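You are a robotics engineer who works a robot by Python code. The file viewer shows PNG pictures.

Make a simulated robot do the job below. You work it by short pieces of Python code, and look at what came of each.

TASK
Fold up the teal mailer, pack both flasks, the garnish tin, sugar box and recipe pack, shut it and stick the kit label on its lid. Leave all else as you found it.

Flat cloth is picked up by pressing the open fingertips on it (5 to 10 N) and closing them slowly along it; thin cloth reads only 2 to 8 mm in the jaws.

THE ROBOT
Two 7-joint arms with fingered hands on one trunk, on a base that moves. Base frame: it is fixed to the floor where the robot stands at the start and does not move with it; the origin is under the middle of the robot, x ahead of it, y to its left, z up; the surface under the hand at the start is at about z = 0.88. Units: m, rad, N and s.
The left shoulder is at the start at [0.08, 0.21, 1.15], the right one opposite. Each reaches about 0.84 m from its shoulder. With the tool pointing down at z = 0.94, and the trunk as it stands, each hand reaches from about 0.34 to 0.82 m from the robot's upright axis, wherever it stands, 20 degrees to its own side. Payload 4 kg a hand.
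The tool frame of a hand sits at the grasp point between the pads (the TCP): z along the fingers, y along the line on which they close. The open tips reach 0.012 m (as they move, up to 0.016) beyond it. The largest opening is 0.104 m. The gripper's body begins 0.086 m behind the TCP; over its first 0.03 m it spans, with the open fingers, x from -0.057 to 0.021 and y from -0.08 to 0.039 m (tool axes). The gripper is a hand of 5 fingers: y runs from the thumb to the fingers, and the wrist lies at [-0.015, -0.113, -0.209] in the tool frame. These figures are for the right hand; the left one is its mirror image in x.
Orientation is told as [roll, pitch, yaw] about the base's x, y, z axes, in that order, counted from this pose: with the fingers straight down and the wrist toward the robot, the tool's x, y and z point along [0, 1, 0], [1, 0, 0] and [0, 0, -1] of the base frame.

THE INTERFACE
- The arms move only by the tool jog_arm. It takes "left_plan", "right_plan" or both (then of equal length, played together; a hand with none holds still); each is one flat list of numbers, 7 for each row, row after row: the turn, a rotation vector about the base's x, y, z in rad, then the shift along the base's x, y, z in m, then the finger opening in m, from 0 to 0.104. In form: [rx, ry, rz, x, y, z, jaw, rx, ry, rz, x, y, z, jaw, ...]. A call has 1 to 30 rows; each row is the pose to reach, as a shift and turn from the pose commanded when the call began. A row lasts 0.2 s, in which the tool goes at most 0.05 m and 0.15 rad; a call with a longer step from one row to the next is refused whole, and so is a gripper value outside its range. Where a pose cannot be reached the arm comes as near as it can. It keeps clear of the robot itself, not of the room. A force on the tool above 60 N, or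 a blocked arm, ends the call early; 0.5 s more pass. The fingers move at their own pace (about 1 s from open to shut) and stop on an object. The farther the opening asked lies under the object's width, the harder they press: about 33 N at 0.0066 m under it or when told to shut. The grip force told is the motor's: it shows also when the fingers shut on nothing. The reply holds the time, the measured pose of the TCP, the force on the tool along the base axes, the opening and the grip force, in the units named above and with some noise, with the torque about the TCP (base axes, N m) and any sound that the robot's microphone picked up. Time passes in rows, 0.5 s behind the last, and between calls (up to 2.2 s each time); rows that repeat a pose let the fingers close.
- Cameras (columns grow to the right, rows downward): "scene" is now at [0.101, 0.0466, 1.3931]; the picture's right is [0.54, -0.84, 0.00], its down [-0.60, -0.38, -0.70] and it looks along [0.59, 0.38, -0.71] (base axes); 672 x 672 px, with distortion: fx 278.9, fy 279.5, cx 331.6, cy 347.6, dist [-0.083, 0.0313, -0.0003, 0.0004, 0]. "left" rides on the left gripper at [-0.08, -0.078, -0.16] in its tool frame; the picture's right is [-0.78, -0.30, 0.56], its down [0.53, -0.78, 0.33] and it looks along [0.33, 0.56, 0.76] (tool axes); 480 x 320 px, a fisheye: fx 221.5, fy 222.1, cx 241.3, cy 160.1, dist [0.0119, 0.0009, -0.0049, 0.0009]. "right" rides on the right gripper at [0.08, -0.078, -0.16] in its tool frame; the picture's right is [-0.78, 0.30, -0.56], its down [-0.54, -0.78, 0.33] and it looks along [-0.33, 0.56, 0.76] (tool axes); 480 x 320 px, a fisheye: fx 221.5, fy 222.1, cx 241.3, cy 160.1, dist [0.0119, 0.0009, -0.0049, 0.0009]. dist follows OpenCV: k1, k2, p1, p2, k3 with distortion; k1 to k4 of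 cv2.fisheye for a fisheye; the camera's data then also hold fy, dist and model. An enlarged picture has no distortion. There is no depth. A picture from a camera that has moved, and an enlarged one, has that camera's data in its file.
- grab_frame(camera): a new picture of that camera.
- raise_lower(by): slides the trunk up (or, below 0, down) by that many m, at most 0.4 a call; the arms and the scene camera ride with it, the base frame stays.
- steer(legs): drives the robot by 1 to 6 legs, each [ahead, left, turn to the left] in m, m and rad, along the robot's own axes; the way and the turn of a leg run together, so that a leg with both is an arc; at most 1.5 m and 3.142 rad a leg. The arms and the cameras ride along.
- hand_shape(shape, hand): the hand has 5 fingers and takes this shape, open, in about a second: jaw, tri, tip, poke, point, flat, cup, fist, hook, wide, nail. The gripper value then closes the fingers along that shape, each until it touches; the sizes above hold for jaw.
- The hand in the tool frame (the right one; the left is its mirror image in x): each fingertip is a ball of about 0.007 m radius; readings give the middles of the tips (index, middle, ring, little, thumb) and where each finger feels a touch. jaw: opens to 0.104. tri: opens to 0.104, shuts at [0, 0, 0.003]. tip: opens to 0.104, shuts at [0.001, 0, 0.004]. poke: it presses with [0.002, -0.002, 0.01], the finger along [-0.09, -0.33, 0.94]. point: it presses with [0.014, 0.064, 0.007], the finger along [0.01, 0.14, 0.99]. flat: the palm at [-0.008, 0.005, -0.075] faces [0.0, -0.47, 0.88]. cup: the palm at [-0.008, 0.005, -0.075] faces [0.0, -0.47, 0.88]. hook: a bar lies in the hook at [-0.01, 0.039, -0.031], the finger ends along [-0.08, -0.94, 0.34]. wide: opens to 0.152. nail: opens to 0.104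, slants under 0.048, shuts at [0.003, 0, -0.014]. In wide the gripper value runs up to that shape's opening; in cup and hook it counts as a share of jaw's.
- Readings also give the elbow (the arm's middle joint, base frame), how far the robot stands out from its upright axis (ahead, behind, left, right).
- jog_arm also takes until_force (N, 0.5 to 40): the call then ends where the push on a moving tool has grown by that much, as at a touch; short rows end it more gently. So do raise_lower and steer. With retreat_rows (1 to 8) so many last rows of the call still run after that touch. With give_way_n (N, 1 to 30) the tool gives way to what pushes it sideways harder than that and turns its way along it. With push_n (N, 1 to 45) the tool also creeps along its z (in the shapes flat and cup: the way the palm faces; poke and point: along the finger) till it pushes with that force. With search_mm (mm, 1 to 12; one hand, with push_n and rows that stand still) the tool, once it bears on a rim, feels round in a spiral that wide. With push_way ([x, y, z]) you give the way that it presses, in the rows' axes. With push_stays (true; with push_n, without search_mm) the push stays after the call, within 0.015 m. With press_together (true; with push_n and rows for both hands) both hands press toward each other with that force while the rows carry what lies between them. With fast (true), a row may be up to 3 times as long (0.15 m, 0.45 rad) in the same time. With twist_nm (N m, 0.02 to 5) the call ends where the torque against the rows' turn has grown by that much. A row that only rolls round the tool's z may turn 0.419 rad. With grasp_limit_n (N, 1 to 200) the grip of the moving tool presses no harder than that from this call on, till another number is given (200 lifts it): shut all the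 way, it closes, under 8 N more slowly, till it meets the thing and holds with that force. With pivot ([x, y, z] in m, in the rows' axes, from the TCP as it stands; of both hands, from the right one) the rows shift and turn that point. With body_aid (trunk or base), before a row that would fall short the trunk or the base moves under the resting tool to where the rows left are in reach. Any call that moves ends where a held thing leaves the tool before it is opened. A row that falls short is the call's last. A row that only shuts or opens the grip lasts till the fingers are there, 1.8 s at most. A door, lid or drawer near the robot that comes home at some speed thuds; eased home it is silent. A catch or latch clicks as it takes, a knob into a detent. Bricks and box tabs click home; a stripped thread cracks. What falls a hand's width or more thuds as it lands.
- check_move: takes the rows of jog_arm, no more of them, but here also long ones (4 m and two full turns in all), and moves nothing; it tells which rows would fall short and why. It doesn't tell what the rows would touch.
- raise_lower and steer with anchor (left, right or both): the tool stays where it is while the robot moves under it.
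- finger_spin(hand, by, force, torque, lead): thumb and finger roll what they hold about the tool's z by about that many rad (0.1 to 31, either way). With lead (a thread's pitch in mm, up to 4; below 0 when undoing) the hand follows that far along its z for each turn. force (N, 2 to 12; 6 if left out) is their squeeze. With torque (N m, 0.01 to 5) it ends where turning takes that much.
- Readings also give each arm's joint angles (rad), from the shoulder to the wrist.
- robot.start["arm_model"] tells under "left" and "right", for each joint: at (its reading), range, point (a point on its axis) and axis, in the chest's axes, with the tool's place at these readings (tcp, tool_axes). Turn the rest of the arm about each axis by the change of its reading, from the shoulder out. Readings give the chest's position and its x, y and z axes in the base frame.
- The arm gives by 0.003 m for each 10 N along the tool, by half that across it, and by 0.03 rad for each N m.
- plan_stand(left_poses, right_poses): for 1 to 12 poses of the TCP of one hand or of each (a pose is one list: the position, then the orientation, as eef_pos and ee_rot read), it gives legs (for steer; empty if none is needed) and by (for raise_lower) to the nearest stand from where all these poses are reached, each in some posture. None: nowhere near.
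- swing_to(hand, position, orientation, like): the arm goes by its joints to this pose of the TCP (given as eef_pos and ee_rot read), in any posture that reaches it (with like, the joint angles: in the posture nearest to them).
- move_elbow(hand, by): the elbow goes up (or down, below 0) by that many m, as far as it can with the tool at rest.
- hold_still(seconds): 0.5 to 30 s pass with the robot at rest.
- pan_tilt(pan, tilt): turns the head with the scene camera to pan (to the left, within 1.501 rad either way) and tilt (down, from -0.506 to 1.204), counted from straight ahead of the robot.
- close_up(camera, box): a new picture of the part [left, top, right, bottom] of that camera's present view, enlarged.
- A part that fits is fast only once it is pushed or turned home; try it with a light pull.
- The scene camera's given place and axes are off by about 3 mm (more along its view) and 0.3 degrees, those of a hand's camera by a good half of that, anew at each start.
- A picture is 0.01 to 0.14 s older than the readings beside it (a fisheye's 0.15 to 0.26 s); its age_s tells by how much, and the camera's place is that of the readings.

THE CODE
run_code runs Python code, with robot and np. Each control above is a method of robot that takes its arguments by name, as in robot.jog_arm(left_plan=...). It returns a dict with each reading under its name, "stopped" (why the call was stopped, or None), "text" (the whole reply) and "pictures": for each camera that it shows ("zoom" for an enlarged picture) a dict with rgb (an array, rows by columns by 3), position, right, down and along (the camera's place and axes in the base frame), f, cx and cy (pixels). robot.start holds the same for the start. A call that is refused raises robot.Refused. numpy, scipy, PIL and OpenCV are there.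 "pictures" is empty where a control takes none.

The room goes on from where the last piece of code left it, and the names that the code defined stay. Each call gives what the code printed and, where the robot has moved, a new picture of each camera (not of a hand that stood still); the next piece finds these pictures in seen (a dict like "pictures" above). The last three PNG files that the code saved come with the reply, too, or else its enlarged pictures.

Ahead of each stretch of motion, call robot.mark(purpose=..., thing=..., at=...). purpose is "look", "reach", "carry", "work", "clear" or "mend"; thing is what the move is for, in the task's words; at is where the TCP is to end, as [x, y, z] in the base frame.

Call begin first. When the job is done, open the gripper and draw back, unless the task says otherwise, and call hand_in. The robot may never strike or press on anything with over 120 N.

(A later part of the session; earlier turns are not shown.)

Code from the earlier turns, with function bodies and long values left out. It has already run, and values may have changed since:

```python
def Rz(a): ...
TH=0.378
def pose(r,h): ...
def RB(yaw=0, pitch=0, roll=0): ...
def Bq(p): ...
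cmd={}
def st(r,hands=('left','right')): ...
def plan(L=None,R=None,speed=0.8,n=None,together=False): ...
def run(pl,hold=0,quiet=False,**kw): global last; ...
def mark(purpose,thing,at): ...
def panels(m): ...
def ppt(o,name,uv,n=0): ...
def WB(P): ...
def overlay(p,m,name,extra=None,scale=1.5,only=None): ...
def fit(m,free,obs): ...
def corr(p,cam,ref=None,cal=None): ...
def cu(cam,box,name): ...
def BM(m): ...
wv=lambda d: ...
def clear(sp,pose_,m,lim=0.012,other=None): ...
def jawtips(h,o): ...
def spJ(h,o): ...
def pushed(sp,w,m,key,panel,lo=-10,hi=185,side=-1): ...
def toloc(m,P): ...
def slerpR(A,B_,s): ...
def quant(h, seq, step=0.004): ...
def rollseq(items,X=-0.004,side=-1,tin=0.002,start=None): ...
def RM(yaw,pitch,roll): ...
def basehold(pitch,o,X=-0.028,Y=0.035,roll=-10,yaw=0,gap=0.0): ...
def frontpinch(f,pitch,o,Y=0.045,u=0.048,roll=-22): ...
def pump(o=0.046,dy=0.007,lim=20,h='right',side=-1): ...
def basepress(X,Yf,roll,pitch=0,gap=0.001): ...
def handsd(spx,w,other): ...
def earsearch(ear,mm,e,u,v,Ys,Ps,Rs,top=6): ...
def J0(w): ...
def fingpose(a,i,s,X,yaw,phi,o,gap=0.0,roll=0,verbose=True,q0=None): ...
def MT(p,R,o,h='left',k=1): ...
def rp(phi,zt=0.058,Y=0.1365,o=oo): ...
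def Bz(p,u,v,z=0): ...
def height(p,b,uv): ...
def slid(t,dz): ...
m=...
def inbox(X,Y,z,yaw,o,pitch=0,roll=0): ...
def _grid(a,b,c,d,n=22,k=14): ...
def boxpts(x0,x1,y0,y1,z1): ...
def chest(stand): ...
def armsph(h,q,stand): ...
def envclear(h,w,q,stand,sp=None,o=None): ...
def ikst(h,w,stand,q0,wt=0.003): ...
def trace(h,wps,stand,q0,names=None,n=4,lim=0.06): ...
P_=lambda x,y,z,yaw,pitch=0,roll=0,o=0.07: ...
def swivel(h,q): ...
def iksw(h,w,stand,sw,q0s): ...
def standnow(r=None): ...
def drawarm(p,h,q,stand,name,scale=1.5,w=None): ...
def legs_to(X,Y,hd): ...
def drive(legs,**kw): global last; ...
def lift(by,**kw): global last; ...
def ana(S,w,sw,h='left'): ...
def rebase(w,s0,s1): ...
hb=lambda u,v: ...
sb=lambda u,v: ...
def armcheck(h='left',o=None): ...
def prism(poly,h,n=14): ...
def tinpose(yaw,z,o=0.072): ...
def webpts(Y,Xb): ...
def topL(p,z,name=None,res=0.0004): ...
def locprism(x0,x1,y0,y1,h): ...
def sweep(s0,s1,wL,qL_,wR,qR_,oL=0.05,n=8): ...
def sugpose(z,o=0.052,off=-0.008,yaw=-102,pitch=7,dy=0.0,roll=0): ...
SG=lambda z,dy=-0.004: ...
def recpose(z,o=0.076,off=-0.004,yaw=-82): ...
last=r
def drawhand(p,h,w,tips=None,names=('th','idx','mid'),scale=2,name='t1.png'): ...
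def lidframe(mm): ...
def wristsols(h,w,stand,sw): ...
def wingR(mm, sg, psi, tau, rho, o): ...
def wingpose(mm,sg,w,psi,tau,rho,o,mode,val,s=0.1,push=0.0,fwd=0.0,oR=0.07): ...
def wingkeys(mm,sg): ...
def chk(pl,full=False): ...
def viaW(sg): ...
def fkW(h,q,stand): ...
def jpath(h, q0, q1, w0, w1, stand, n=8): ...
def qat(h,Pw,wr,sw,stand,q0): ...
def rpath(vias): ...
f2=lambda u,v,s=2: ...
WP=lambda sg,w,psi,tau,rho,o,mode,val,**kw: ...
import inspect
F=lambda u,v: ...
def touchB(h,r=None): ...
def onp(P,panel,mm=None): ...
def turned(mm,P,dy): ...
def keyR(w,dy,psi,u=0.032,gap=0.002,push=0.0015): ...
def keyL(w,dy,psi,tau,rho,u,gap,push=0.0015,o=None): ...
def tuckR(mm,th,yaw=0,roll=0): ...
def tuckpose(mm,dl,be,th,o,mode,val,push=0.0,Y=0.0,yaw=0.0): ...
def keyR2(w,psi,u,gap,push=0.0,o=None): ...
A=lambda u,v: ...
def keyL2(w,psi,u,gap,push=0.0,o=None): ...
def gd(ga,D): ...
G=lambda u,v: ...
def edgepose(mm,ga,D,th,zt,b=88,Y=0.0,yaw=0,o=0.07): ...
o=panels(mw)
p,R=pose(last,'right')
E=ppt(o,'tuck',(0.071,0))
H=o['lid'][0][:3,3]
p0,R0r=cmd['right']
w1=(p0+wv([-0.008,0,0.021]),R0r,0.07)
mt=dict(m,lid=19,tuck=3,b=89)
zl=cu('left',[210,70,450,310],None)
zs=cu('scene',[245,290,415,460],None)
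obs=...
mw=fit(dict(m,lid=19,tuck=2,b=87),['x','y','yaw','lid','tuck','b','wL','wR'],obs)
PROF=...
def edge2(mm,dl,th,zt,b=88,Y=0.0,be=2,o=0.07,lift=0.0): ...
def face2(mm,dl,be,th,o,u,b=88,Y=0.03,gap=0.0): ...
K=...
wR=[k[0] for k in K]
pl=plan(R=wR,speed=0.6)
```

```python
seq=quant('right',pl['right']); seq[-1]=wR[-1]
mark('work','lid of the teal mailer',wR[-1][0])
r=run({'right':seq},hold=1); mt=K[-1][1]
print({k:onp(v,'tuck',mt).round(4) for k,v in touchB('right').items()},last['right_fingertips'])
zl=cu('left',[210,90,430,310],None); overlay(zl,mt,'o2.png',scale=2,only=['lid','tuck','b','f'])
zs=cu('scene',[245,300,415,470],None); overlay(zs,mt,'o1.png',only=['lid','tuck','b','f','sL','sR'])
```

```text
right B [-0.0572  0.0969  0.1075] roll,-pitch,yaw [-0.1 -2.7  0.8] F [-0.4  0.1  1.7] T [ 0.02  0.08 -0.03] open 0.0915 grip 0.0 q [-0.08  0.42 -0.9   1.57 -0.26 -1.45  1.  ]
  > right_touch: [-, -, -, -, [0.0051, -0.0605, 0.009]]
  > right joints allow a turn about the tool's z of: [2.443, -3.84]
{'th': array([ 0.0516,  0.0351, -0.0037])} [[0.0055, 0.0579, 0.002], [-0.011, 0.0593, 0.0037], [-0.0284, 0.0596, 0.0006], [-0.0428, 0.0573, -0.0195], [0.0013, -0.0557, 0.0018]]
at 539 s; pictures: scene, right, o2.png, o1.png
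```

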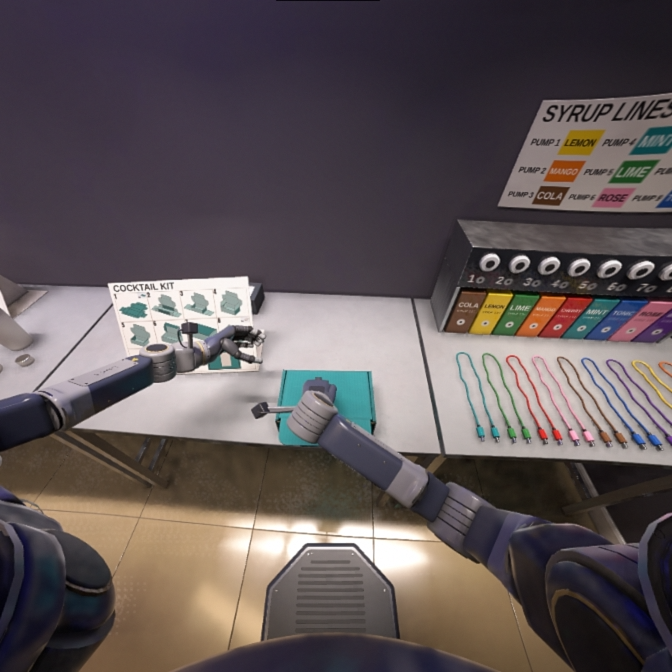

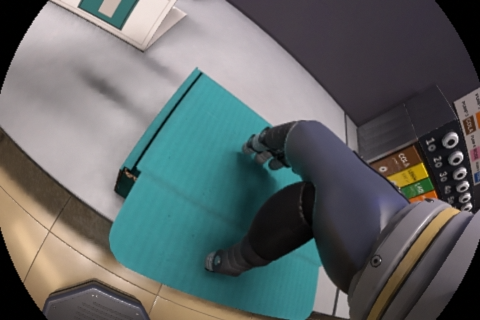

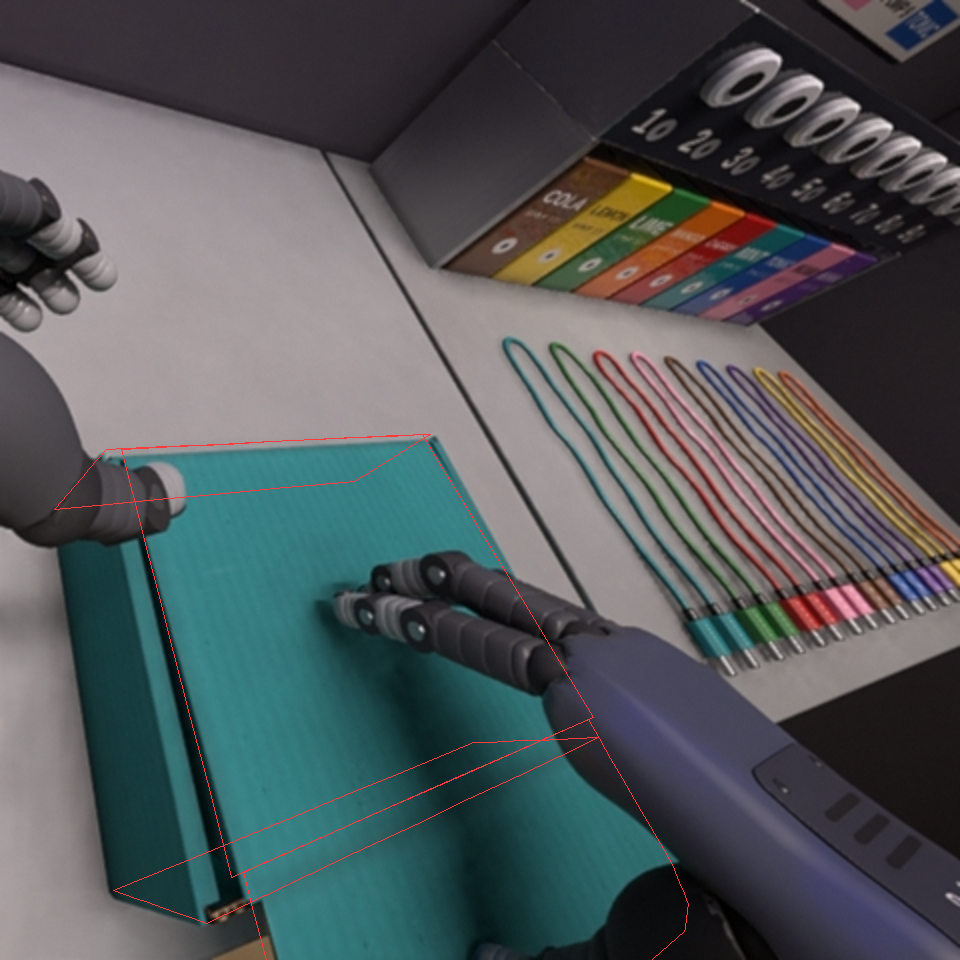

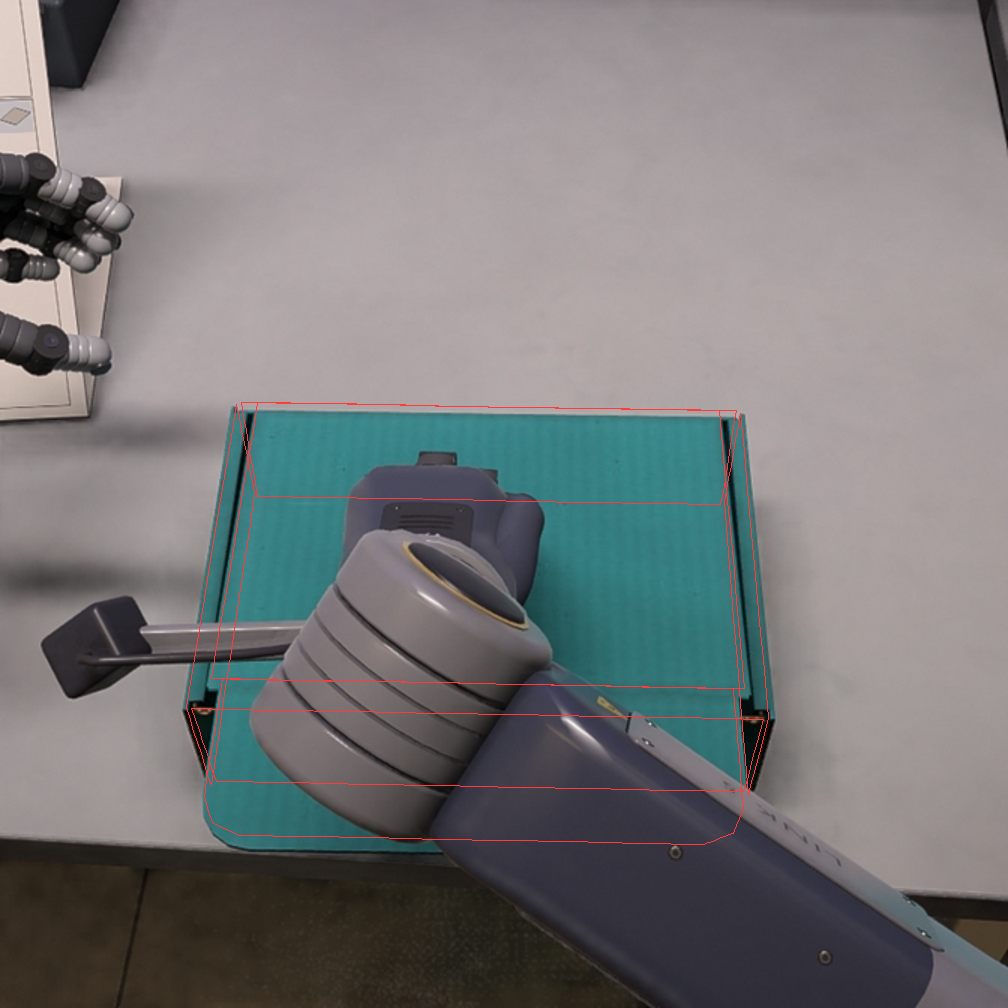

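```python
obs=[(zs,'lid',1,F(208,688)),(zs,'lid',2,F(751,698)),(zs,'f',2,F(190,708)),(zs,'f',1,F(770,718)),(zs,'b',1,F(238,408)),(zs,'b',2,F(740,417)),(zs,'tuck',3,F(235,848))]
mw=fit(dict(mt,b=90,lid=87),['x','y','yaw','lid','b'],obs)
zr=corr(seen['right'],'right'); overlay(zr,mw,'o2.png',scale=2.5,only=['lid','tuck','f','sL'])
p,R=pose(last,'right'); T=Bq(p+np.array(last['right_fingertips'])@R.T)
print('thumb',onp(T[4],'tuck',mw).round(4),toloc(mw,T[4]).round(4),'idx',onp(T[0],'lid',mw).round(4),toloc(mw,T[0]).round(4))
o=panels(mw); print('K',toloc(mw,ppt(o,'f',(0.078,0))).round(4),'crease',toloc(mw,o['tuck'][0][:3,3]).round(4),'hinge',toloc(mw,o['lid'][0][:3,3]).round(4)); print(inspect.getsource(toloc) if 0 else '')
print(T[4],ppt(o,'f',(0.078,0)))
```

```text
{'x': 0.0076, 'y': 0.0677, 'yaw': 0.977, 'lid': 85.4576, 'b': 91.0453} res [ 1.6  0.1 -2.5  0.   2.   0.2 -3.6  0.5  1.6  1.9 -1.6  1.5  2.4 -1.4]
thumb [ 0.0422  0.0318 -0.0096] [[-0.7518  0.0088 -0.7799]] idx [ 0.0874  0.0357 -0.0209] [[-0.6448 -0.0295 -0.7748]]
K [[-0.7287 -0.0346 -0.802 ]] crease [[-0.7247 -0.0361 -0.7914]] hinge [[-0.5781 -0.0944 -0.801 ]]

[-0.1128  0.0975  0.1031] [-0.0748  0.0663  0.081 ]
at 539 s; pictures: o2.png
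```

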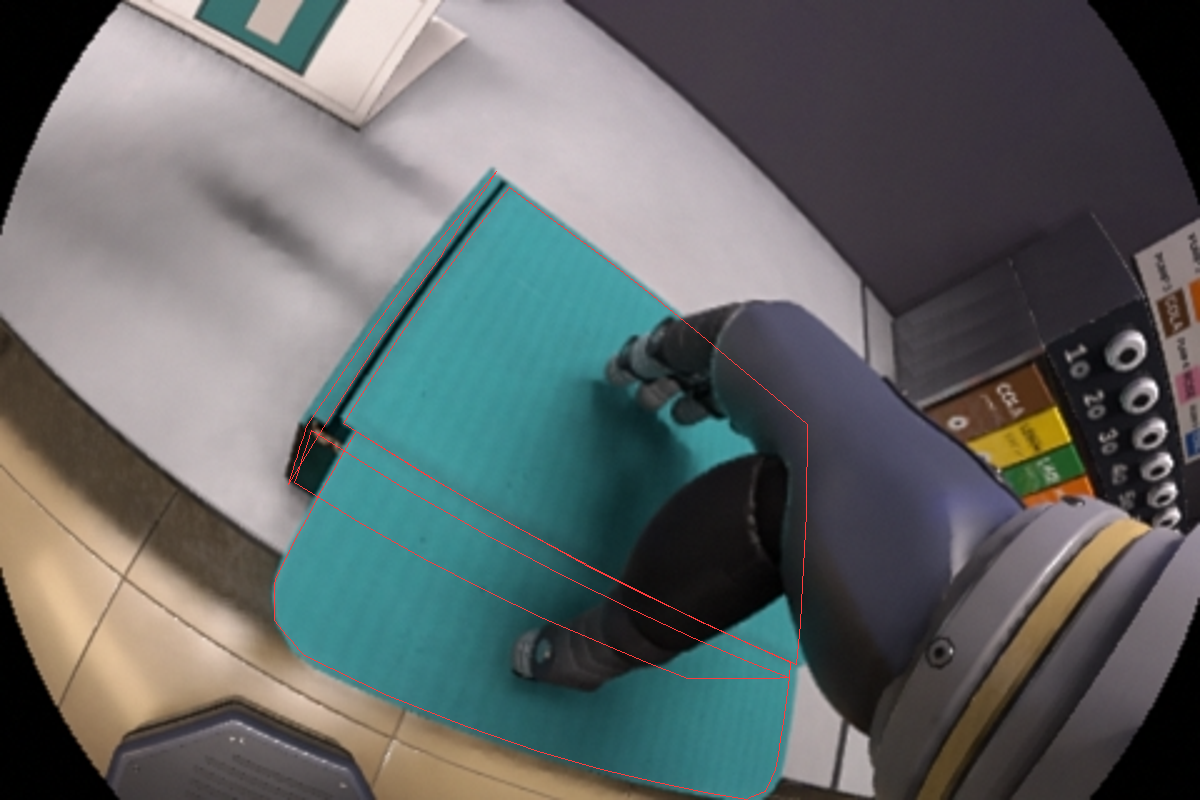

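```python
m.update(mw)
def L3(X,Y,z):
    c,s=np.cos(np.radians(m['yaw'])),np.sin(np.radians(m['yaw'])); return np.array([m['x']+c*X-s*Y,m['y']+s*X+c*Y,z])
def thumbat(X,z,th,o,Y=0.03):
    R=tuckR(m,th,0); return (WB(L3(X,Y,z)-(Rz(-TH)@R)@jawtips('right',o)[4]),R,o)
KX,KZ=-0.0838,0.081
wR=[]
for psi in (0,14,28,42,56):
    th=1
    for it in range(3):
        r_=0.041-0.008*np.radians(psi-th); a=np.radians(psi)
        X=KX-r_*np.cos(a)-0.0115*np.sin(a); z=KZ-r_*np.sin(a)+0.0115*np.cos(a)
        zf=0.0925+0.002*np.sin(a); th=np.degrees(np.arcsin((zf-z)/0.119))+0.7
    wp=thumbat(X,z,th,0.104); wR.append(wp); T=Bq(wp[0]+jawtips('right',0.104)@wp[1].T)
    print(psi,round(th,1),Bq(wp[0]).round(4),T[4].round(4),T[1].round(4),clear(spJ('right',0.104),wp[:2],dict(m,lid=89-2*np.sin(a),tuck=psi+2*np.sin(a))))
mark('work','tuck flap of the teal mailer',wR[-1][0])
r=run(plan(R=wR,n=10)); mt=dict(m,lid=87,tuck=58)
print({k:onp(v,'tuck',mt).round(4) for k,v in touchB('right').items()},last['right_fingertips'])
zl=cu('left',[210,130,400,320],None); overlay(zl,mt,'o2.png',scale=2,only=['lid','tuck','b','f'])
zs=cu('scene',[245,310,415,480],None); overlay(zs,mt,'o1.png',only=['lid','tuck','b','f','sL','sR'])
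```

```text
0 0.7 [-0.0578  0.0966  0.0952] [-0.1178  0.0956  0.0925] [0.0014 0.0866 0.092 ] lid:midT 0 tuck:thT 1
14 5.7 [-0.0586  0.0966  0.0905] [-0.1181  0.0956  0.0825] [0.0006 0.0866 0.0924] lid:midT -0 tuck:thT 1
28 10.6 [-0.0575  0.0966  0.086 ] [-0.1161  0.0956  0.073 ] [0.0014 0.0866 0.0929] lid:midT -0 tuck:thT 1
42 14.9 [-0.0546  0.0966  0.082 ] [-0.112   0.0957  0.0646] [0.0036 0.0866 0.0933] lid:midT -1 tuck:thT 2
56 18.5 [-0.05    0.0967  0.0787] [-0.1062  0.0958  0.0578] [0.0074 0.0867 0.0936] lid:midT -1 tuck:thT 3
right B [-0.0507  0.0978  0.0839] roll,-pitch,yaw [  0.  -17.5   1.3] F [-2.9 -0.6  9.6] T [-0.01  0.53  0.04] open 0.0915 grip 0.0 q [-0.03  0.24 -0.99  1.52 -0.65 -1.19  1.18]
  > right_touch: [-, -, -, -, [0.0001, -0.0561, 0.0062]]
  > right joints allow a turn about the tool's z of: [2.094, -4.363]
{'th': array([ 0.0391,  0.0309, -0.0111])} [[0.0055, 0.0579, 0.002], [-0.011, 0.0593, 0.0037], [-0.0284, 0.0596, 0.0006], [-0.0428, 0.0573, -0.0195], [-0.0003, -0.058, 0.0007]]
at 543 s; pictures: scene, right, o2.png, o1.png
```

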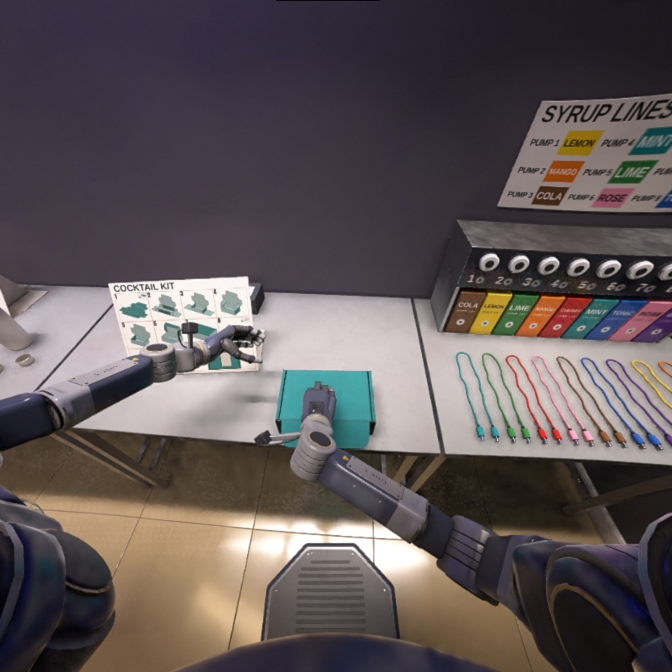

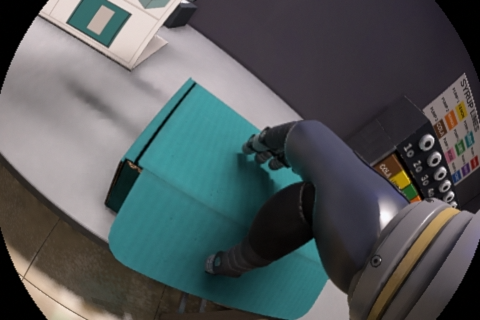

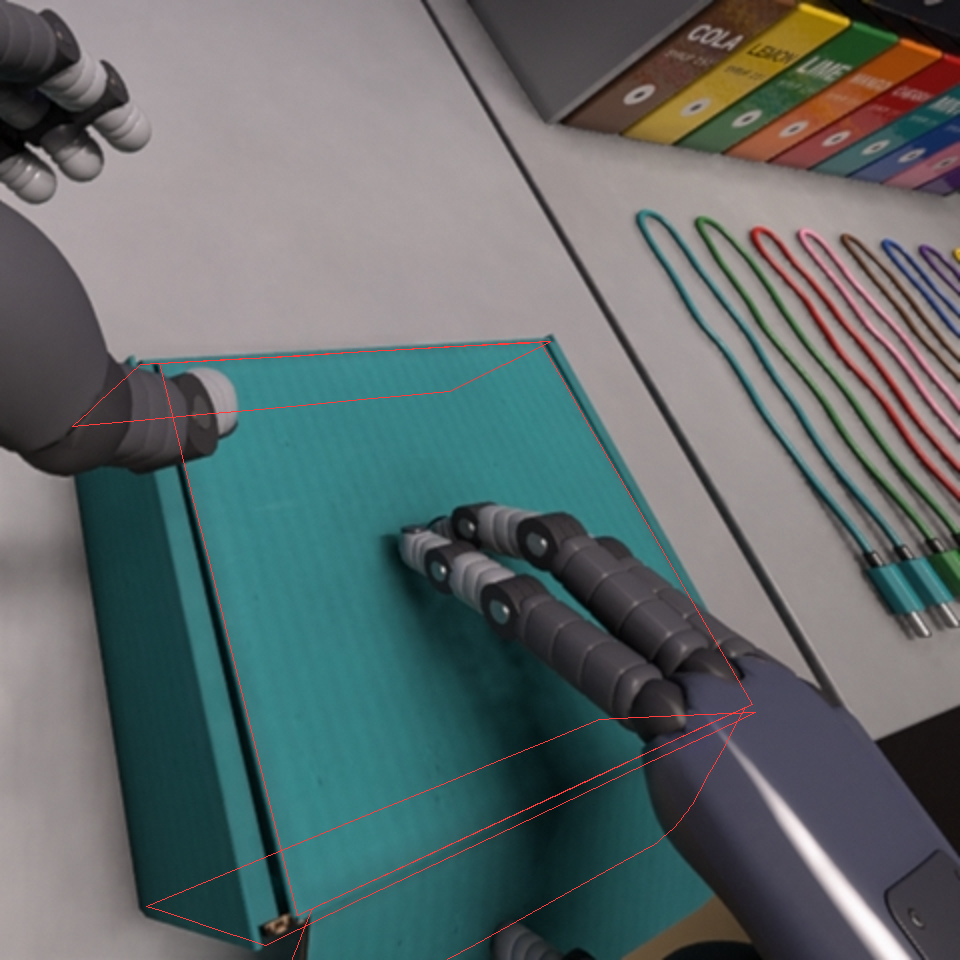

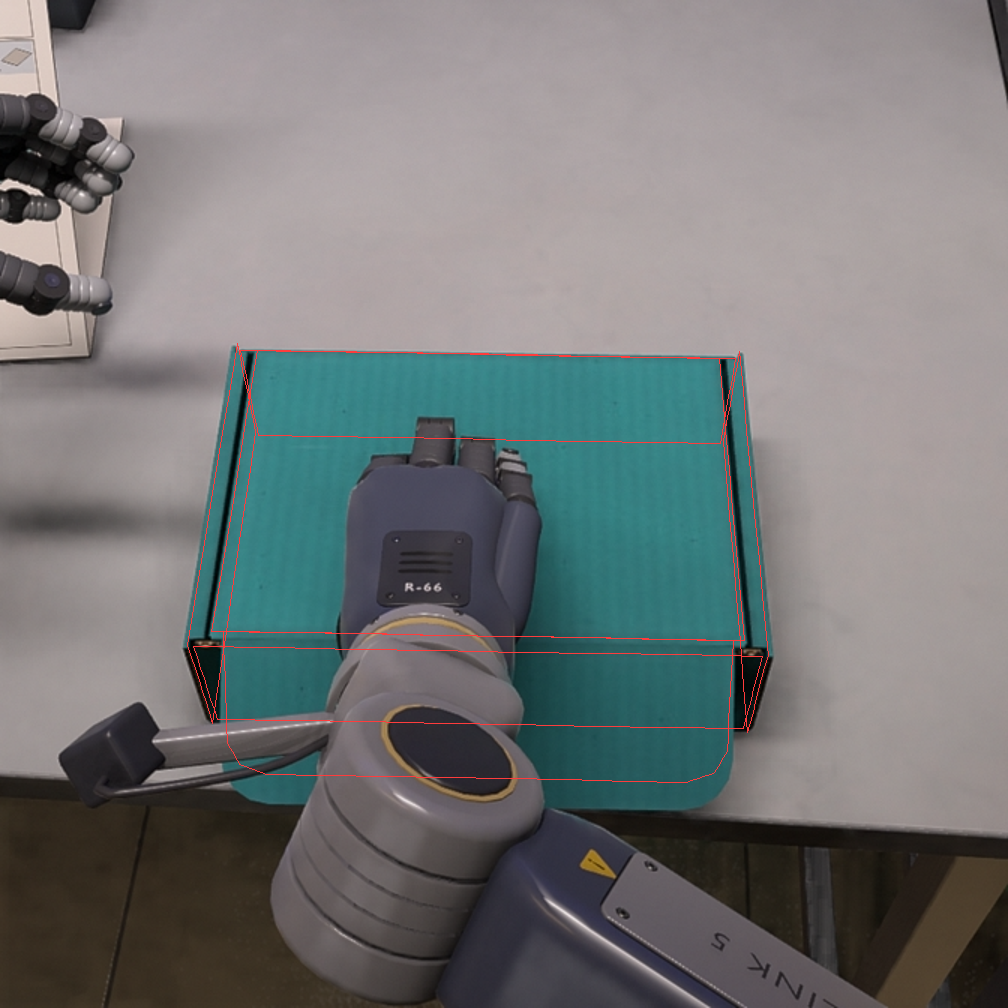

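```python
zr=corr(seen['right'],'right')
obs=[(zs,'f',2,F(190,643)),(zs,'f',1,F(769,655)),(zs,'b',1,F(238,350)),(zs,'b',2,F(740,359)),(zs,'tuck',3,F(258,802)),(zs,'tuck',4,F(688,809)),(zs,'tuck',0,F(221,636)),(zs,'tuck',7,F(734,646))]
mw=fit(dict(mt,tuck=40),['x','y','yaw','lid','b','tuck'],obs); m.update(mw)
overlay(zr,mw,'o2.png',scale=2.5,only=['lid','tuck','f','sL'])
p,R=pose(last,'right'); T=Bq(p+np.array(last['right_fingertips'])@R.T); print('thumb',onp(T[4],'tuck').round(4),T[4],'idx',onp(T[0],'lid').round(4))
def stopL(yaw,roll,Yk,zk,o=0.064,gap=0.001,pitch=0):
    R=RB(m['yaw']+yaw,pitch,roll); RBm=Rz(-TH)@R
    kn=jawtips('left',o)[4]+np.array([0,-0.0135,-0.019])
    return (WB(L3(0.0825+(zk-0.003)*0.117+gap,Yk,zk)-RBm@kn),R,o)
Rh=thumbat(-0.075,0.11,35,0.055)
for yaw,roll,Yk,zk in [(0,-55,0.07,0.06),(-5,-55,0.07,0.06),(-5,-50,0.07,0.058),(-8,-50,0.06,0.058),(-10,-50,0.05,0.058)]:
    w=stopL(yaw,roll,Yk,zk); print((yaw,roll,Yk,zk),Bq(w[0]).round(3))
    for l in (96,64): print('   ',clear(spJ('left',0.064),w[:2],dict(m,b=83.3,lid=l,tuck=100),lim=0.02,other=(spJ('right',0.055),Rh[:2])))
    trace('left',[w],standnow(),last['left_joint angles'],lim=0.1)
```

```text
{'x': 0.0084, 'y': 0.0677, 'yaw': 0.8418, 'lid': 87.1019, 'b': 92.1461, 'tuck': 39.4002} res [ 2.2  0.6 -4.4  0.2  2.   0.7 -2.3  0.8 -0.  -1.1  2.1  0.4  1.8  0.  -1.4  0.2]
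thumb [ 0.0377  0.0302 -0.0069] [-0.1058  0.0963  0.0658] idx [ 0.0811  0.0369 -0.0164]
(0, -55, 0.07, 0.06) [0.151 0.126 0.05 ]
    b:thenar -0 eBL:thenar 10 sL:thenar 14 iL:thenar 16 lid:thenar 2 wL:thenar 6 TABLE:litT 18
    b:thenar -0 eBL:thenar 10 sL:thenar 14 iL:thenar 16 lid:thenar 1 wL:thenar 5 TABLE:litT 18
0 True [ 0.22  0.97 -1.78  0.23  0.04  0.68  2.32] elb [-0.21  0.33  0.33] d 0.59 {'cardH': 65, 'boxA': 77, 'boxH': 11}
(-5, -55, 0.07, 0.06) [0.15  0.122 0.05 ]
    b:thenar 3 eBL:thenar 14 sL:thenar 18 iL:thenar 19 lid:thenar 5 wL:thenar 9 TABLE:litT 18
    b:thenar 3 eBL:thenar 14 sL:thenar 18 iL:thenar 19 lid:thenar 4 wL:thenar 9 TABLE:litT 18
0 False [ 0.12  0.97 -1.8   0.06  0.06  0.82  2.33] elb [-0.2   0.31  0.34] d 0.60 {'cardH': 66, 'boxA': 80, 'boxH': 12}
(-5, -50, 0.07, 0.058) [0.15  0.122 0.047]
    b:thenar 3 eBL:thenar 15 sL:thenar 20 lid:thenar 5 wL:thenar 10 TABLE:litT 18
    b:thenar 3 eBL:thenar 15 sL:thenar 20 lid:thenar 3 wL:thenar 10 TABLE:litT 18
0 True [ 0.16  1.   -1.84  0.15  0.01  0.74  2.35] elb [-0.2   0.32  0.34] d 0.60 {'cardH': 70, 'boxA': 81, 'boxH': 12}
(-8, -50, 0.06, 0.058) [0.149 0.11  0.047]
    b:thenar 4 lid:thenar 7 wL:thenar 17 TABLE:litT 18
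    b:thenar 4 lid:thenar 5 wL:thenar 17 TABLE:litT 18
0 True [ 0.09  1.   -1.85  0.06  0.02  0.79  2.34] elb [-0.19  0.3   0.34] d 0.60 {'cardH': 78, 'boxA': 75, 'boxH': 11}
(-10, -50, 0.05, 0.058) [0.148 0.098 0.047]
    b:thT 5 lid:thenar 8 TABLE:litT 18
    b:thT 5 lid:thenar 6 TABLE:litT 18
0 False [ 0.06  1.   -1.84  0.06  0.01  0.79  2.34] elb [-0.19  0.29  0.34] d 0.60 {'cardH': 84, 'boxA': 69, 'boxH': 11}
at 543 s; pictures: o2.png
```

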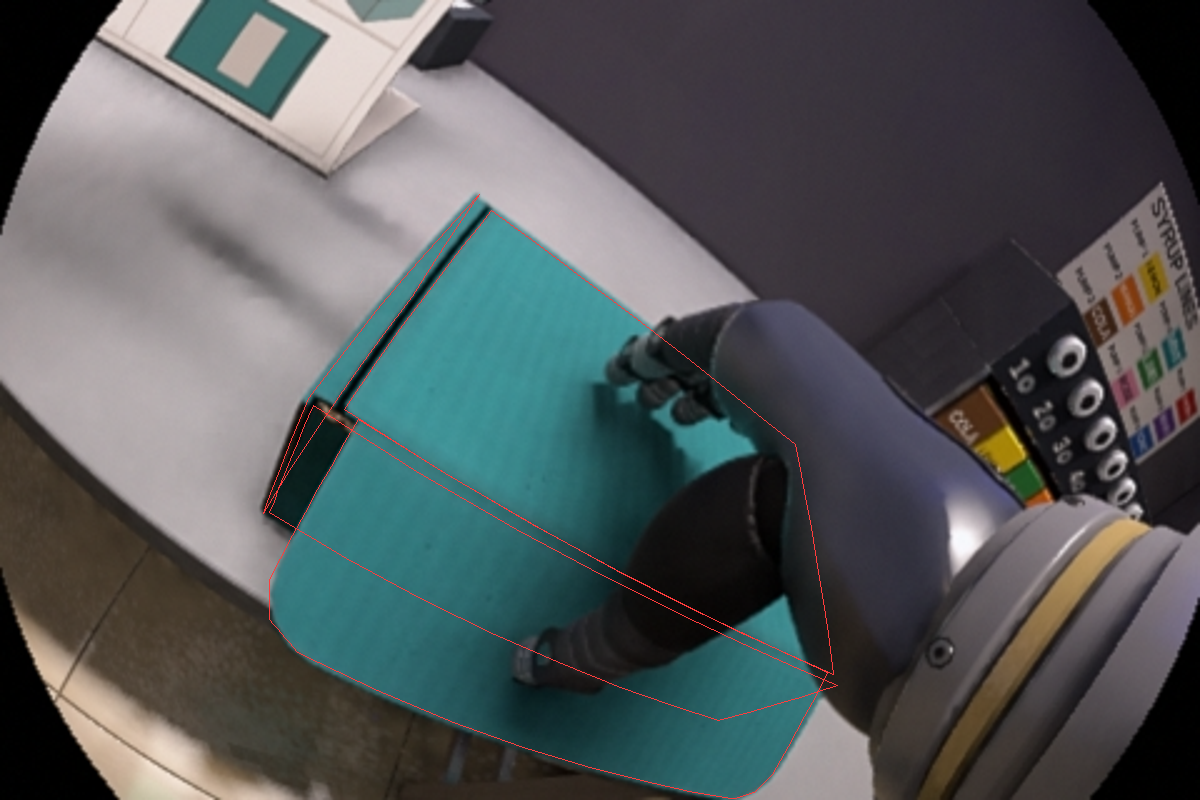

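```python
for yaw,pitch,roll,Yk,zk in [(-5,0,-40,0.07,0.062),(-5,0,-30,0.075,0.062),(0,-5,-35,0.07,0.062),(-8,0,-35,0.08,0.062),(5,-10,-30,0.08,0.062),(10,-12,-35,0.08,0.062)]:
    w=stopL(yaw,roll,Yk,zk,pitch=pitch); print((yaw,pitch,roll,Yk,zk),Bq(w[0]).round(3),(Rz(-TH)@w[1])[:,2].round(2))
    for l in (96,64): print('   ',clear(spJ('left',0.064),w[:2],dict(m,b=83.3,lid=l,tuck=100),lim=0.02,other=(spJ('right',0.055),Rh[:2])))
    trace('left',[w],standnow(),last['left_joint angles'],lim=0.1)
```

```text
(-5, 0, -40, 0.07, 0.062) [0.15  0.124 0.049] [-0.05 -0.64 -0.77]
    b:th 5 lid:thenar 8 wL:thenar 17
    b:th 5 lid:th 7 wL:thenar 16
0 True [ 0.26  1.1  -1.97  0.44 -0.15  0.48  2.47] elb [-0.19  0.34  0.37] d 0.58 {'cardH': 79, 'boxA': 89, 'boxH': 13}
(-5, 0, -30, 0.075, 0.062) [0.15  0.132 0.048] [-0.04 -0.5  -0.87]
    b:th 5 lid:th 8 wL:thenar 20
    b:th 5 lid:th 6 wL:thenar 19
0 True [ 0.26  1.2  -2.18  0.58 -0.23  0.31  2.65] elb [-0.18  0.35  0.4 ] d 0.56 {'cardH': 84, 'boxA': 98, 'boxH': 13}
(0, -5, -35, 0.07, 0.062) [0.15  0.13  0.044] [-0.06 -0.57 -0.82]
    b:th 5 lid:th 9 wL:thenar 18 TABLE:ringT 18
    b:th 5 lid:th 7 wL:thenar 18 TABLE:ringT 18
0 True [ 0.23  1.19 -2.19  0.52 -0.2   0.36  2.78] elb [-0.18  0.34  0.4 ] d 0.57 {'cardH': 79, 'boxA': 94, 'boxH': 13}
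(-8, 0, -35, 0.08, 0.062) [0.15  0.133 0.048] [-0.07 -0.57 -0.82]
    b:th 5 lid:th 8 wL:thenar 16
    b:th 5 lid:th 7 wL:thenar 15
0 True [ 0.26  1.13 -2.04  0.45 -0.2   0.48  2.5 ] elb [-0.18  0.34  0.38] d 0.58 {'cardH': 77, 'boxA': 98, 'boxH': 12}
(5, -10, -30, 0.08, 0.062) [0.148 0.146 0.039] [-0.1  -0.51 -0.85]
    b:thT 6 lid:th 9 wL:thenar 15 TABLE:ringT 11
    b:thT 6 lid:th 8 wL:thenar 15 TABLE:ringT 11
0 True [ 0.15  1.29 -2.54  0.53  0.01  0.34  2.97] elb [-0.16  0.31  0.43] d 0.57 {'cardH': 66, 'boxH': 12}
(10, -12, -35, 0.08, 0.062) [0.148 0.149 0.038] [-0.06 -0.6  -0.8 ]
    b:th 5 eBL:thenar 14 sL:thenar 19 iL:thenar 19 lid:thenar 7 wL:thenar 10 TABLE:ringT 7
    b:th 5 eBL:thenar 14 sL:thenar 19 iL:thenar 19 lid:thenar 6 wL:thenar 10 TABLE:ringT 7
0 True [ 0.18  1.27 -2.52  0.56  0.11  0.32  2.97] elb [-0.16  0.32  0.43] d 0.57 {'cardH': 58, 'boxH': 12}
at 543 s; pictures: none, as the robot has not moved
```

```python
def stopL2(Xk,Yk,zk,yaw=-5,roll=-33,o=0.064):
    R=RB(m['yaw']+yaw,0,roll); RBm=Rz(-TH)@R; kn=jawtips('left',o)[4]+np.array([0,-0.0135,-0.019])
    return (WB(L3(Xk,Yk,zk)-RBm@kn),R,o)
Ls=stopL2(0.082,0.072,0.058); La=stopL2(0.093,0.085,0.085); Lb=stopL2(0.085,0.13,0.145); Lb=(Lb[0],slerpR(cmd['left'][1],Ls[1],0.6),0.064)
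wL=[Lb,La,stopL2(0.088,0.073,0.06),Ls]; plL=plan(L=wL,speed=0.6); print(len(plL['left']))
for w in plL['left']: print(Bq(w[0]).round(3),clear(spJ('left',0.064),w[:2],m,lim=0.02,other=(spJ('right',0.104),cmd['right'])))
trace('left',wL,standnow(),last['left_joint angles'],lim=0.1); print(chk(plL))
def liftkey(al,be,o,u,b,fg,thmin=0,gap=-0.002):
    for th in np.arange(thmin,70,0.5):
        wp,mm=face2(m,90-al,be,th,o,u,b=b,gap=gap); T=Bq(wp[0]+jawtips('right',o)@wp[1].T)
        if -onp(T[1],'lid',mm)[2]-0.0085>=fg: break
    return wp,mm,th
LK=[liftkey(4.5,60,0.104,0.038,91,0.008),liftkey(8,72,0.098,0.037,90,0.008),liftkey(12,80,0.09,0.036,90,0.008),liftkey(18,87,0.078,0.036,89,0.008),liftkey(25,93,0.066,0.036,89,0.007),liftkey(30,99,0.058,0.036,89,0.006),liftkey(30,109,0.052,0.036,89,0.004)]
for wp,mm,th in LK:
    T=Bq(wp[0]+jawtips('right',wp[2])@wp[1].T); o=panels(mm)
    print(th,Bq(wp[0]).round(4),'thumb',T[4].round(4),'tip',ppt(o,'tuck',(0.071,0)).round(4),onp(T[1],'lid',mm).round(3),clear(spJ('right',wp[2]),wp[:2],mm,other=(spJ('left',0.064),Ls[:2])))
trace('right',[k[0] for k in LK],standnow(),last['right_joint angles'])
```

```text
9
[0.087 0.238 0.184] 
[0.108 0.224 0.172] 
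[0.126 0.208 0.157] 
[0.14  0.193 0.139] 
[0.148 0.178 0.12 ] 
[0.154 0.159 0.098] 
[0.153 0.143 0.074] b:thT 18
[0.149 0.132 0.05 ] b:thT 12 lid:th 19
[0.142 0.128 0.044] b:thT 5 lid:thenar 11 wL:thenar 20
0 True [ 0.56  1.3  -2.07  0.82 -0.17  0.41  2.62] elb [-0.21  0.43  0.43] d 0.53 {'cardH': 49, 'boxH': 41}
1 True [ 0.31  1.24 -2.15  0.62 -0.22  0.35  2.64] elb [-0.18  0.36  0.41] d 0.56 {'cardH': 75, 'boxH': 17}
2 True [ 0.27  1.17 -2.11  0.55 -0.22  0.34  2.59] elb [-0.18  0.35  0.39] d 0.57 {'cardH': 83, 'boxA': 93, 'boxH': 11}
3 True [ 0.29  1.17 -2.12  0.59 -0.22  0.32  2.59] elb [-0.18  0.35  0.39] d 0.56 {'cardH': 85, 'boxA': 91, 'boxH': 5}
every row is in reach
19.5 [-0.0417  0.097   0.0892] thumb [-0.0976  0.0961  0.0673] tip [-0.1097  0.066   0.0359] [ 0.074  0.019 -0.017] lid:midT 7 tuck:thT -2
19.0 [-0.0372  0.097   0.0945] thumb [-0.0905  0.0963  0.074 ] tip [-0.0982  0.0661  0.0402] [ 0.075  0.019 -0.017] f:th 6 lid:midT 7 tuck:thT -2
18.0 [-0.0363  0.097   0.1027] thumb [-0.086   0.0963  0.0843] tip [-0.0917  0.0662  0.049 ] [ 0.08   0.019 -0.017] f:thT 2 lid:midT 7 tuck:thT -2
17.5 [-0.0357  0.0971  0.1162] thumb [-0.0798  0.0964  0.0999] tip [-0.0849  0.0663  0.0645] [ 0.091  0.019 -0.017] lid:midT 7 tuck:thT -3
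16.0 [-0.0345  0.0971  0.1318] thumb [-0.0733  0.0965  0.1182] tip [-0.079   0.0664  0.0829] [ 0.101  0.019 -0.016] lid:midT 6 tuck:thT -3
16.0 [-0.0315  0.0971  0.1426] thumb [-0.0664  0.0966  0.1301] tip [-0.0715  0.0665  0.0947] [ 0.108  0.019 -0.015] lid:midT 5 tuck:thT -3
18.5 [-0.0293  0.0971  0.1402] thumb [-0.0607  0.0967  0.1271] tip [-0.0596  0.0667  0.0913] [ 0.108  0.019 -0.013] lid:midT 3 tuck:thT -3
0 True [-0.04  0.27 -0.99  1.49 -0.67 -1.19  1.2 ] elb [-0.36 -0.18  0.21] d 0.41 {'boxH': -7}
1 True [-0.04  0.29 -0.98  1.5  -0.64 -1.2   1.18] elb [-0.35 -0.18  0.21] d 0.41 {'boxH': -6}
2 True [-0.05  0.31 -0.97  1.52 -0.6  -1.23  1.15] elb [-0.35 -0.18  0.21] d 0.41 {'boxH': -1}
3 True [-0.05  0.33 -0.97  1.55 -0.56 -1.27  1.12] elb [-0.34 -0.18  0.21] d 0.40 {'boxH': 7}
4 True [-0.07  0.37 -0.95  1.58 -0.5  -1.33  1.07] elb [-0.33 -0.18  0.22] d 0.39 {'boxH': 24}
5 True [-0.07  0.39 -0.94  1.6  -0.48 -1.36  1.06] elb [-0.32 -0.18  0.22] d 0.39 {'boxH': 36}
6 True [-0.06  0.37 -0.95  1.59 -0.54 -1.32  1.09] elb [-0.33 -0.18  0.22] d 0.39 {'boxH': 33}
at 545 s; pictures: scene
```

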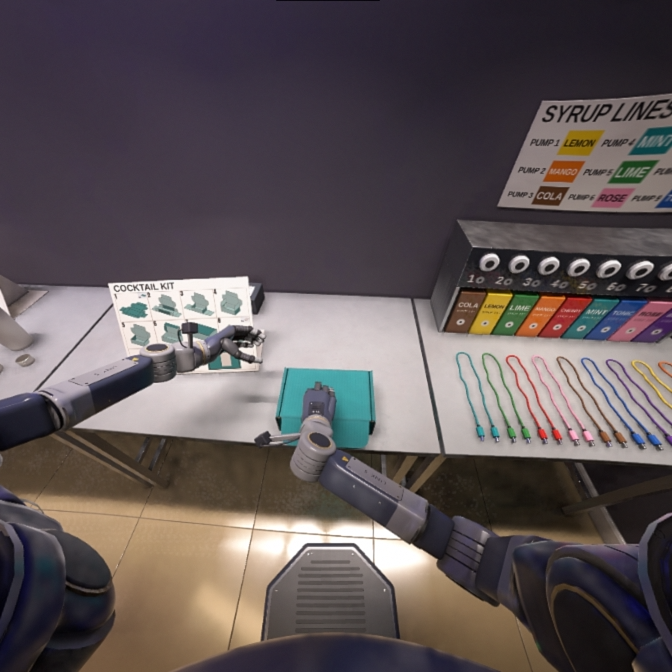

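```python
zs=cu('scene',[245,310,415,480],None); overlay(zs,m,'o1.png',only=['lid','tuck','b','f','sL','sR'])
zl=cu('left',[210,130,400,320],None); overlay(zl,m,'o2.png',scale=2,only=['lid','tuck','b','f'])
zr=cu('right',[80,50,350,320],None); overlay(zr,m,'o3.png',scale=2,only=['lid','tuck','f','sL'])
```

```text
at 549 s; pictures: o1.png, o2.png, o3.png
```

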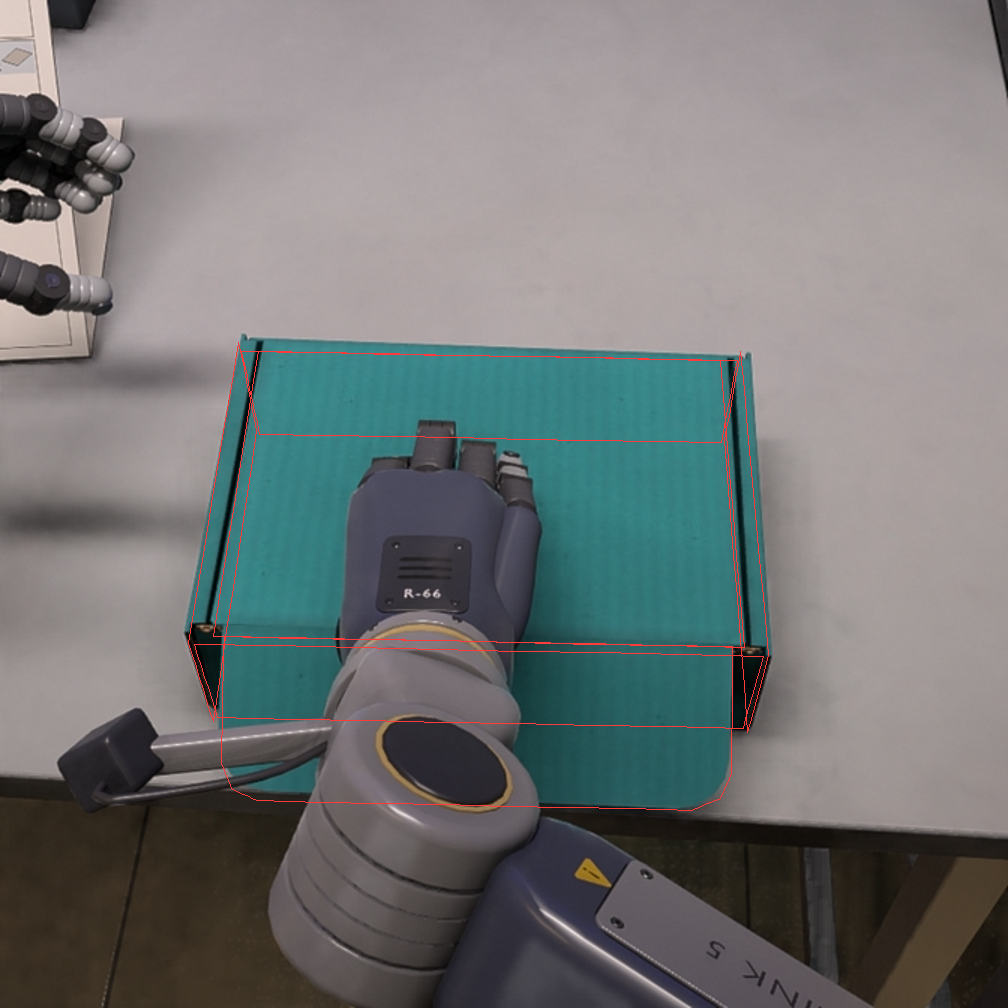

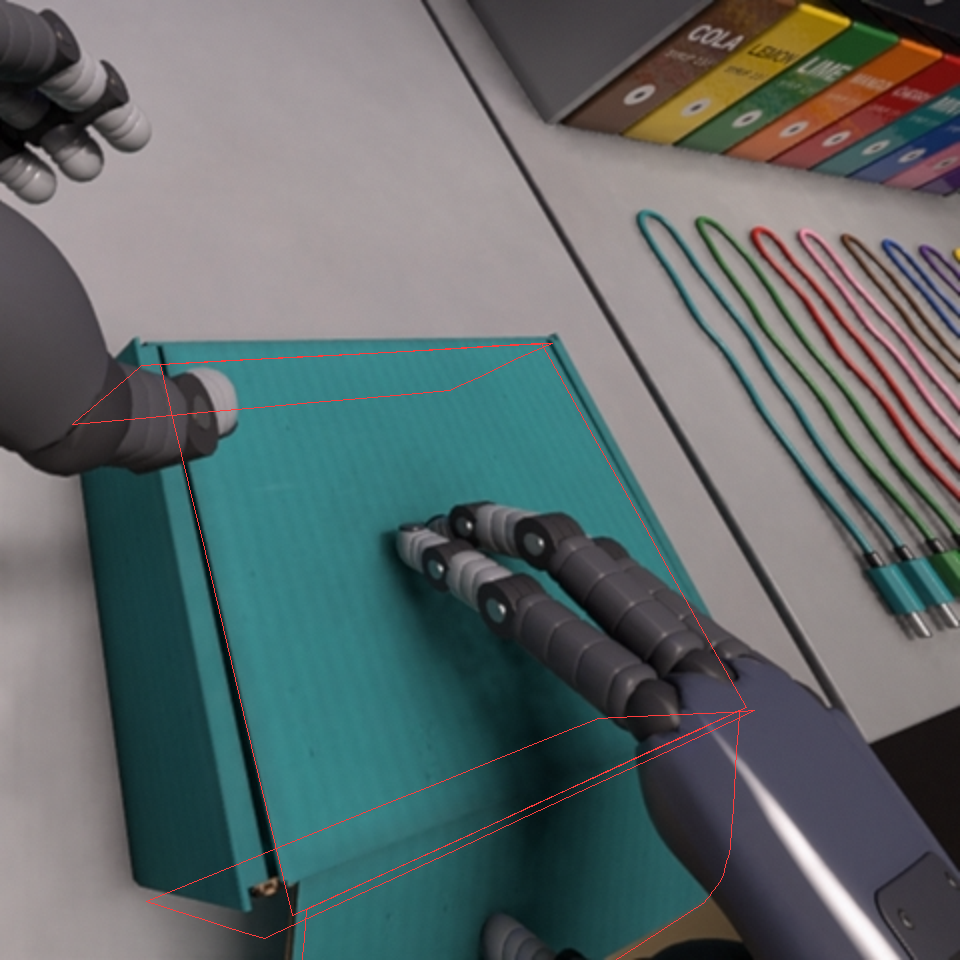

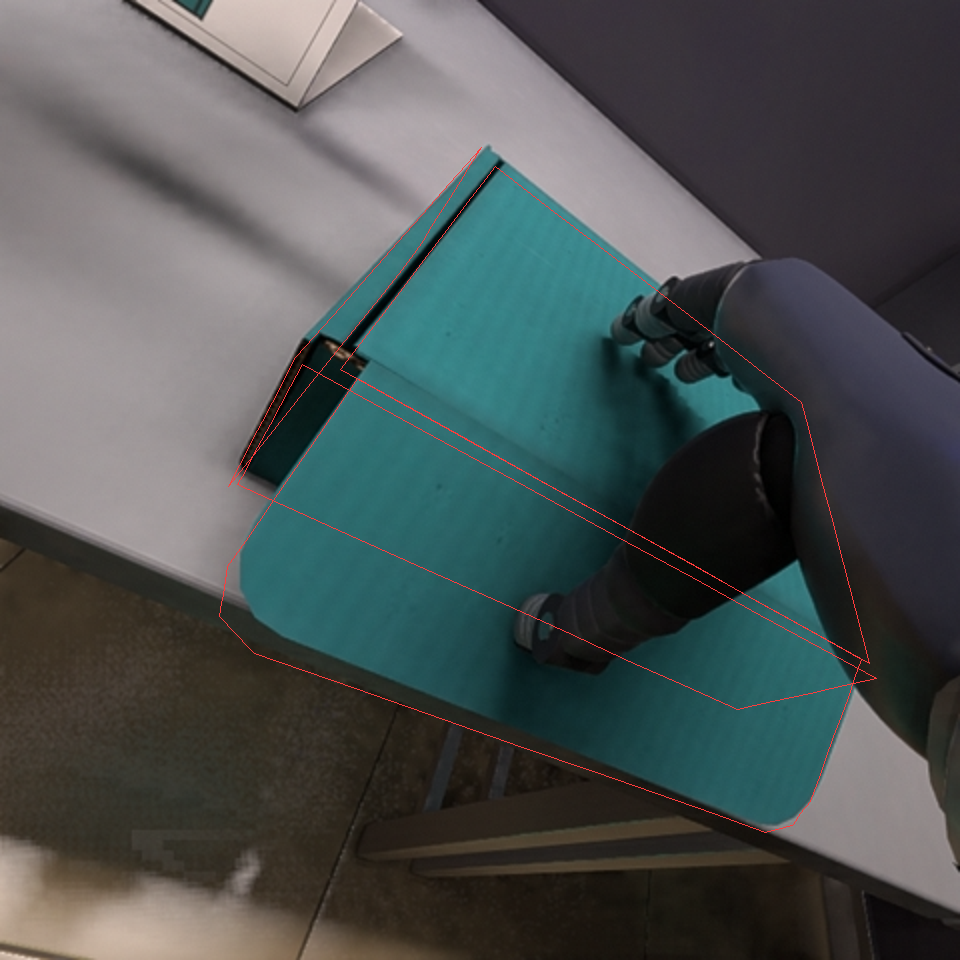

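```python
obs=[(zs,'f',2,F(190,627)),(zs,'f',1,F(768,654)),(zs,'b',1,F(244,339)),(zs,'b',2,F(746,358)),(zs,'tuck',3,F(258,790)),(zs,'tuck',4,F(686,808)),(zs,'tuck',0,F(221,622)),(zs,'tuck',7,F(734,646)),(zl,'b',1,G(142,344)),(zl,'b',2,G(553,340)),(zl,'f',3,G(138,882)),(zr,'tuck',3,G(272,630)),(zr,'tuck',4,G(770,825))]
mw=fit(dict(m),['x','y','yaw','lid','b','tuck'],obs)
assert abs(mw['x']-0.012)<0.006 and abs(mw['yaw']+0.7)<1.5
m.update(mw)
Ls=stopL2(0.083,0.072,0.058); La=stopL2(0.097,0.085,0.085); Lb=stopL2(0.085,0.13,0.145); Lb=(Lb[0],slerpR(cmd['left'][1],Ls[1],0.6),0.064)
wL=[Lb,La,stopL2(0.092,0.073,0.06),Ls]; plL=plan(L=wL,speed=0.55)
mark('reach','back wall of the teal mailer',Ls[0])
r=run(plL); st(r,('right',))
zs=cu('scene',[245,310,415,480],None); overlay(zs,m,'o1.png',only=['lid','tuck','b','f','sL','sR'])
zr=cu('right',[80,50,350,320],None); overlay(zr,m,'o3.png',scale=2,only=['lid','tuck','f','sL'])
```

```text
{'x': 0.0118, 'y': 0.0664, 'yaw': -0.343, 'lid': 87.7032, 'b': 91.3976, 'tuck': 37.6852} res [ 3.5  3.3 -3.9  0.2  3.5  0.9 -2.1 -0.1 -1.2 -1.5  2.  -1.5  3.2  0.1 -1.4 -2.6  1.3  2.2  0.4 -0.1  1.9 -2.1 -4.3 -0.7 -1.3  1. ]
left B [0.1465 0.1223 0.0436] roll,-pitch,yaw [-32.8  -0.1  -5.5] F [2.1 0.8 0.6] T [ 0.01  0.1  -0.01] open 0.0612 grip 0.0 q [ 0.27  1.17 -2.12  0.57 -0.21  0.34  2.57]
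  > left_touch: [-, -, -, -, [-0.0005, -0.0532, -0.0184]]
  > right_touch: [-, -, -, -, [0.0009, -0.0549, 0.007]]
  > left joints allow a turn about the tool's z of: [0.349, -0.175]
right B [-0.0499  0.0989  0.083 ] roll,-pitch,yaw [  0.1 -18.    0.8] F [-1.5  0.7  6.6] T [ 0.05  0.4  -0.07] open 0.0912 grip 0.1 q [-0.03  0.24 -1.    1.51 -0.67 -1.19  1.2 ]
  > left_touch: [-, -, -, -, [-0.0005, -0.0532, -0.0184]]
  > right_touch: [-, -, -, -, [0.0009, -0.0549, 0.007]]
  > left joints allow a turn about the tool's z of: [0.349, -0.175]
at 552 s; pictures: scene, left, o1.png, o3.png
```

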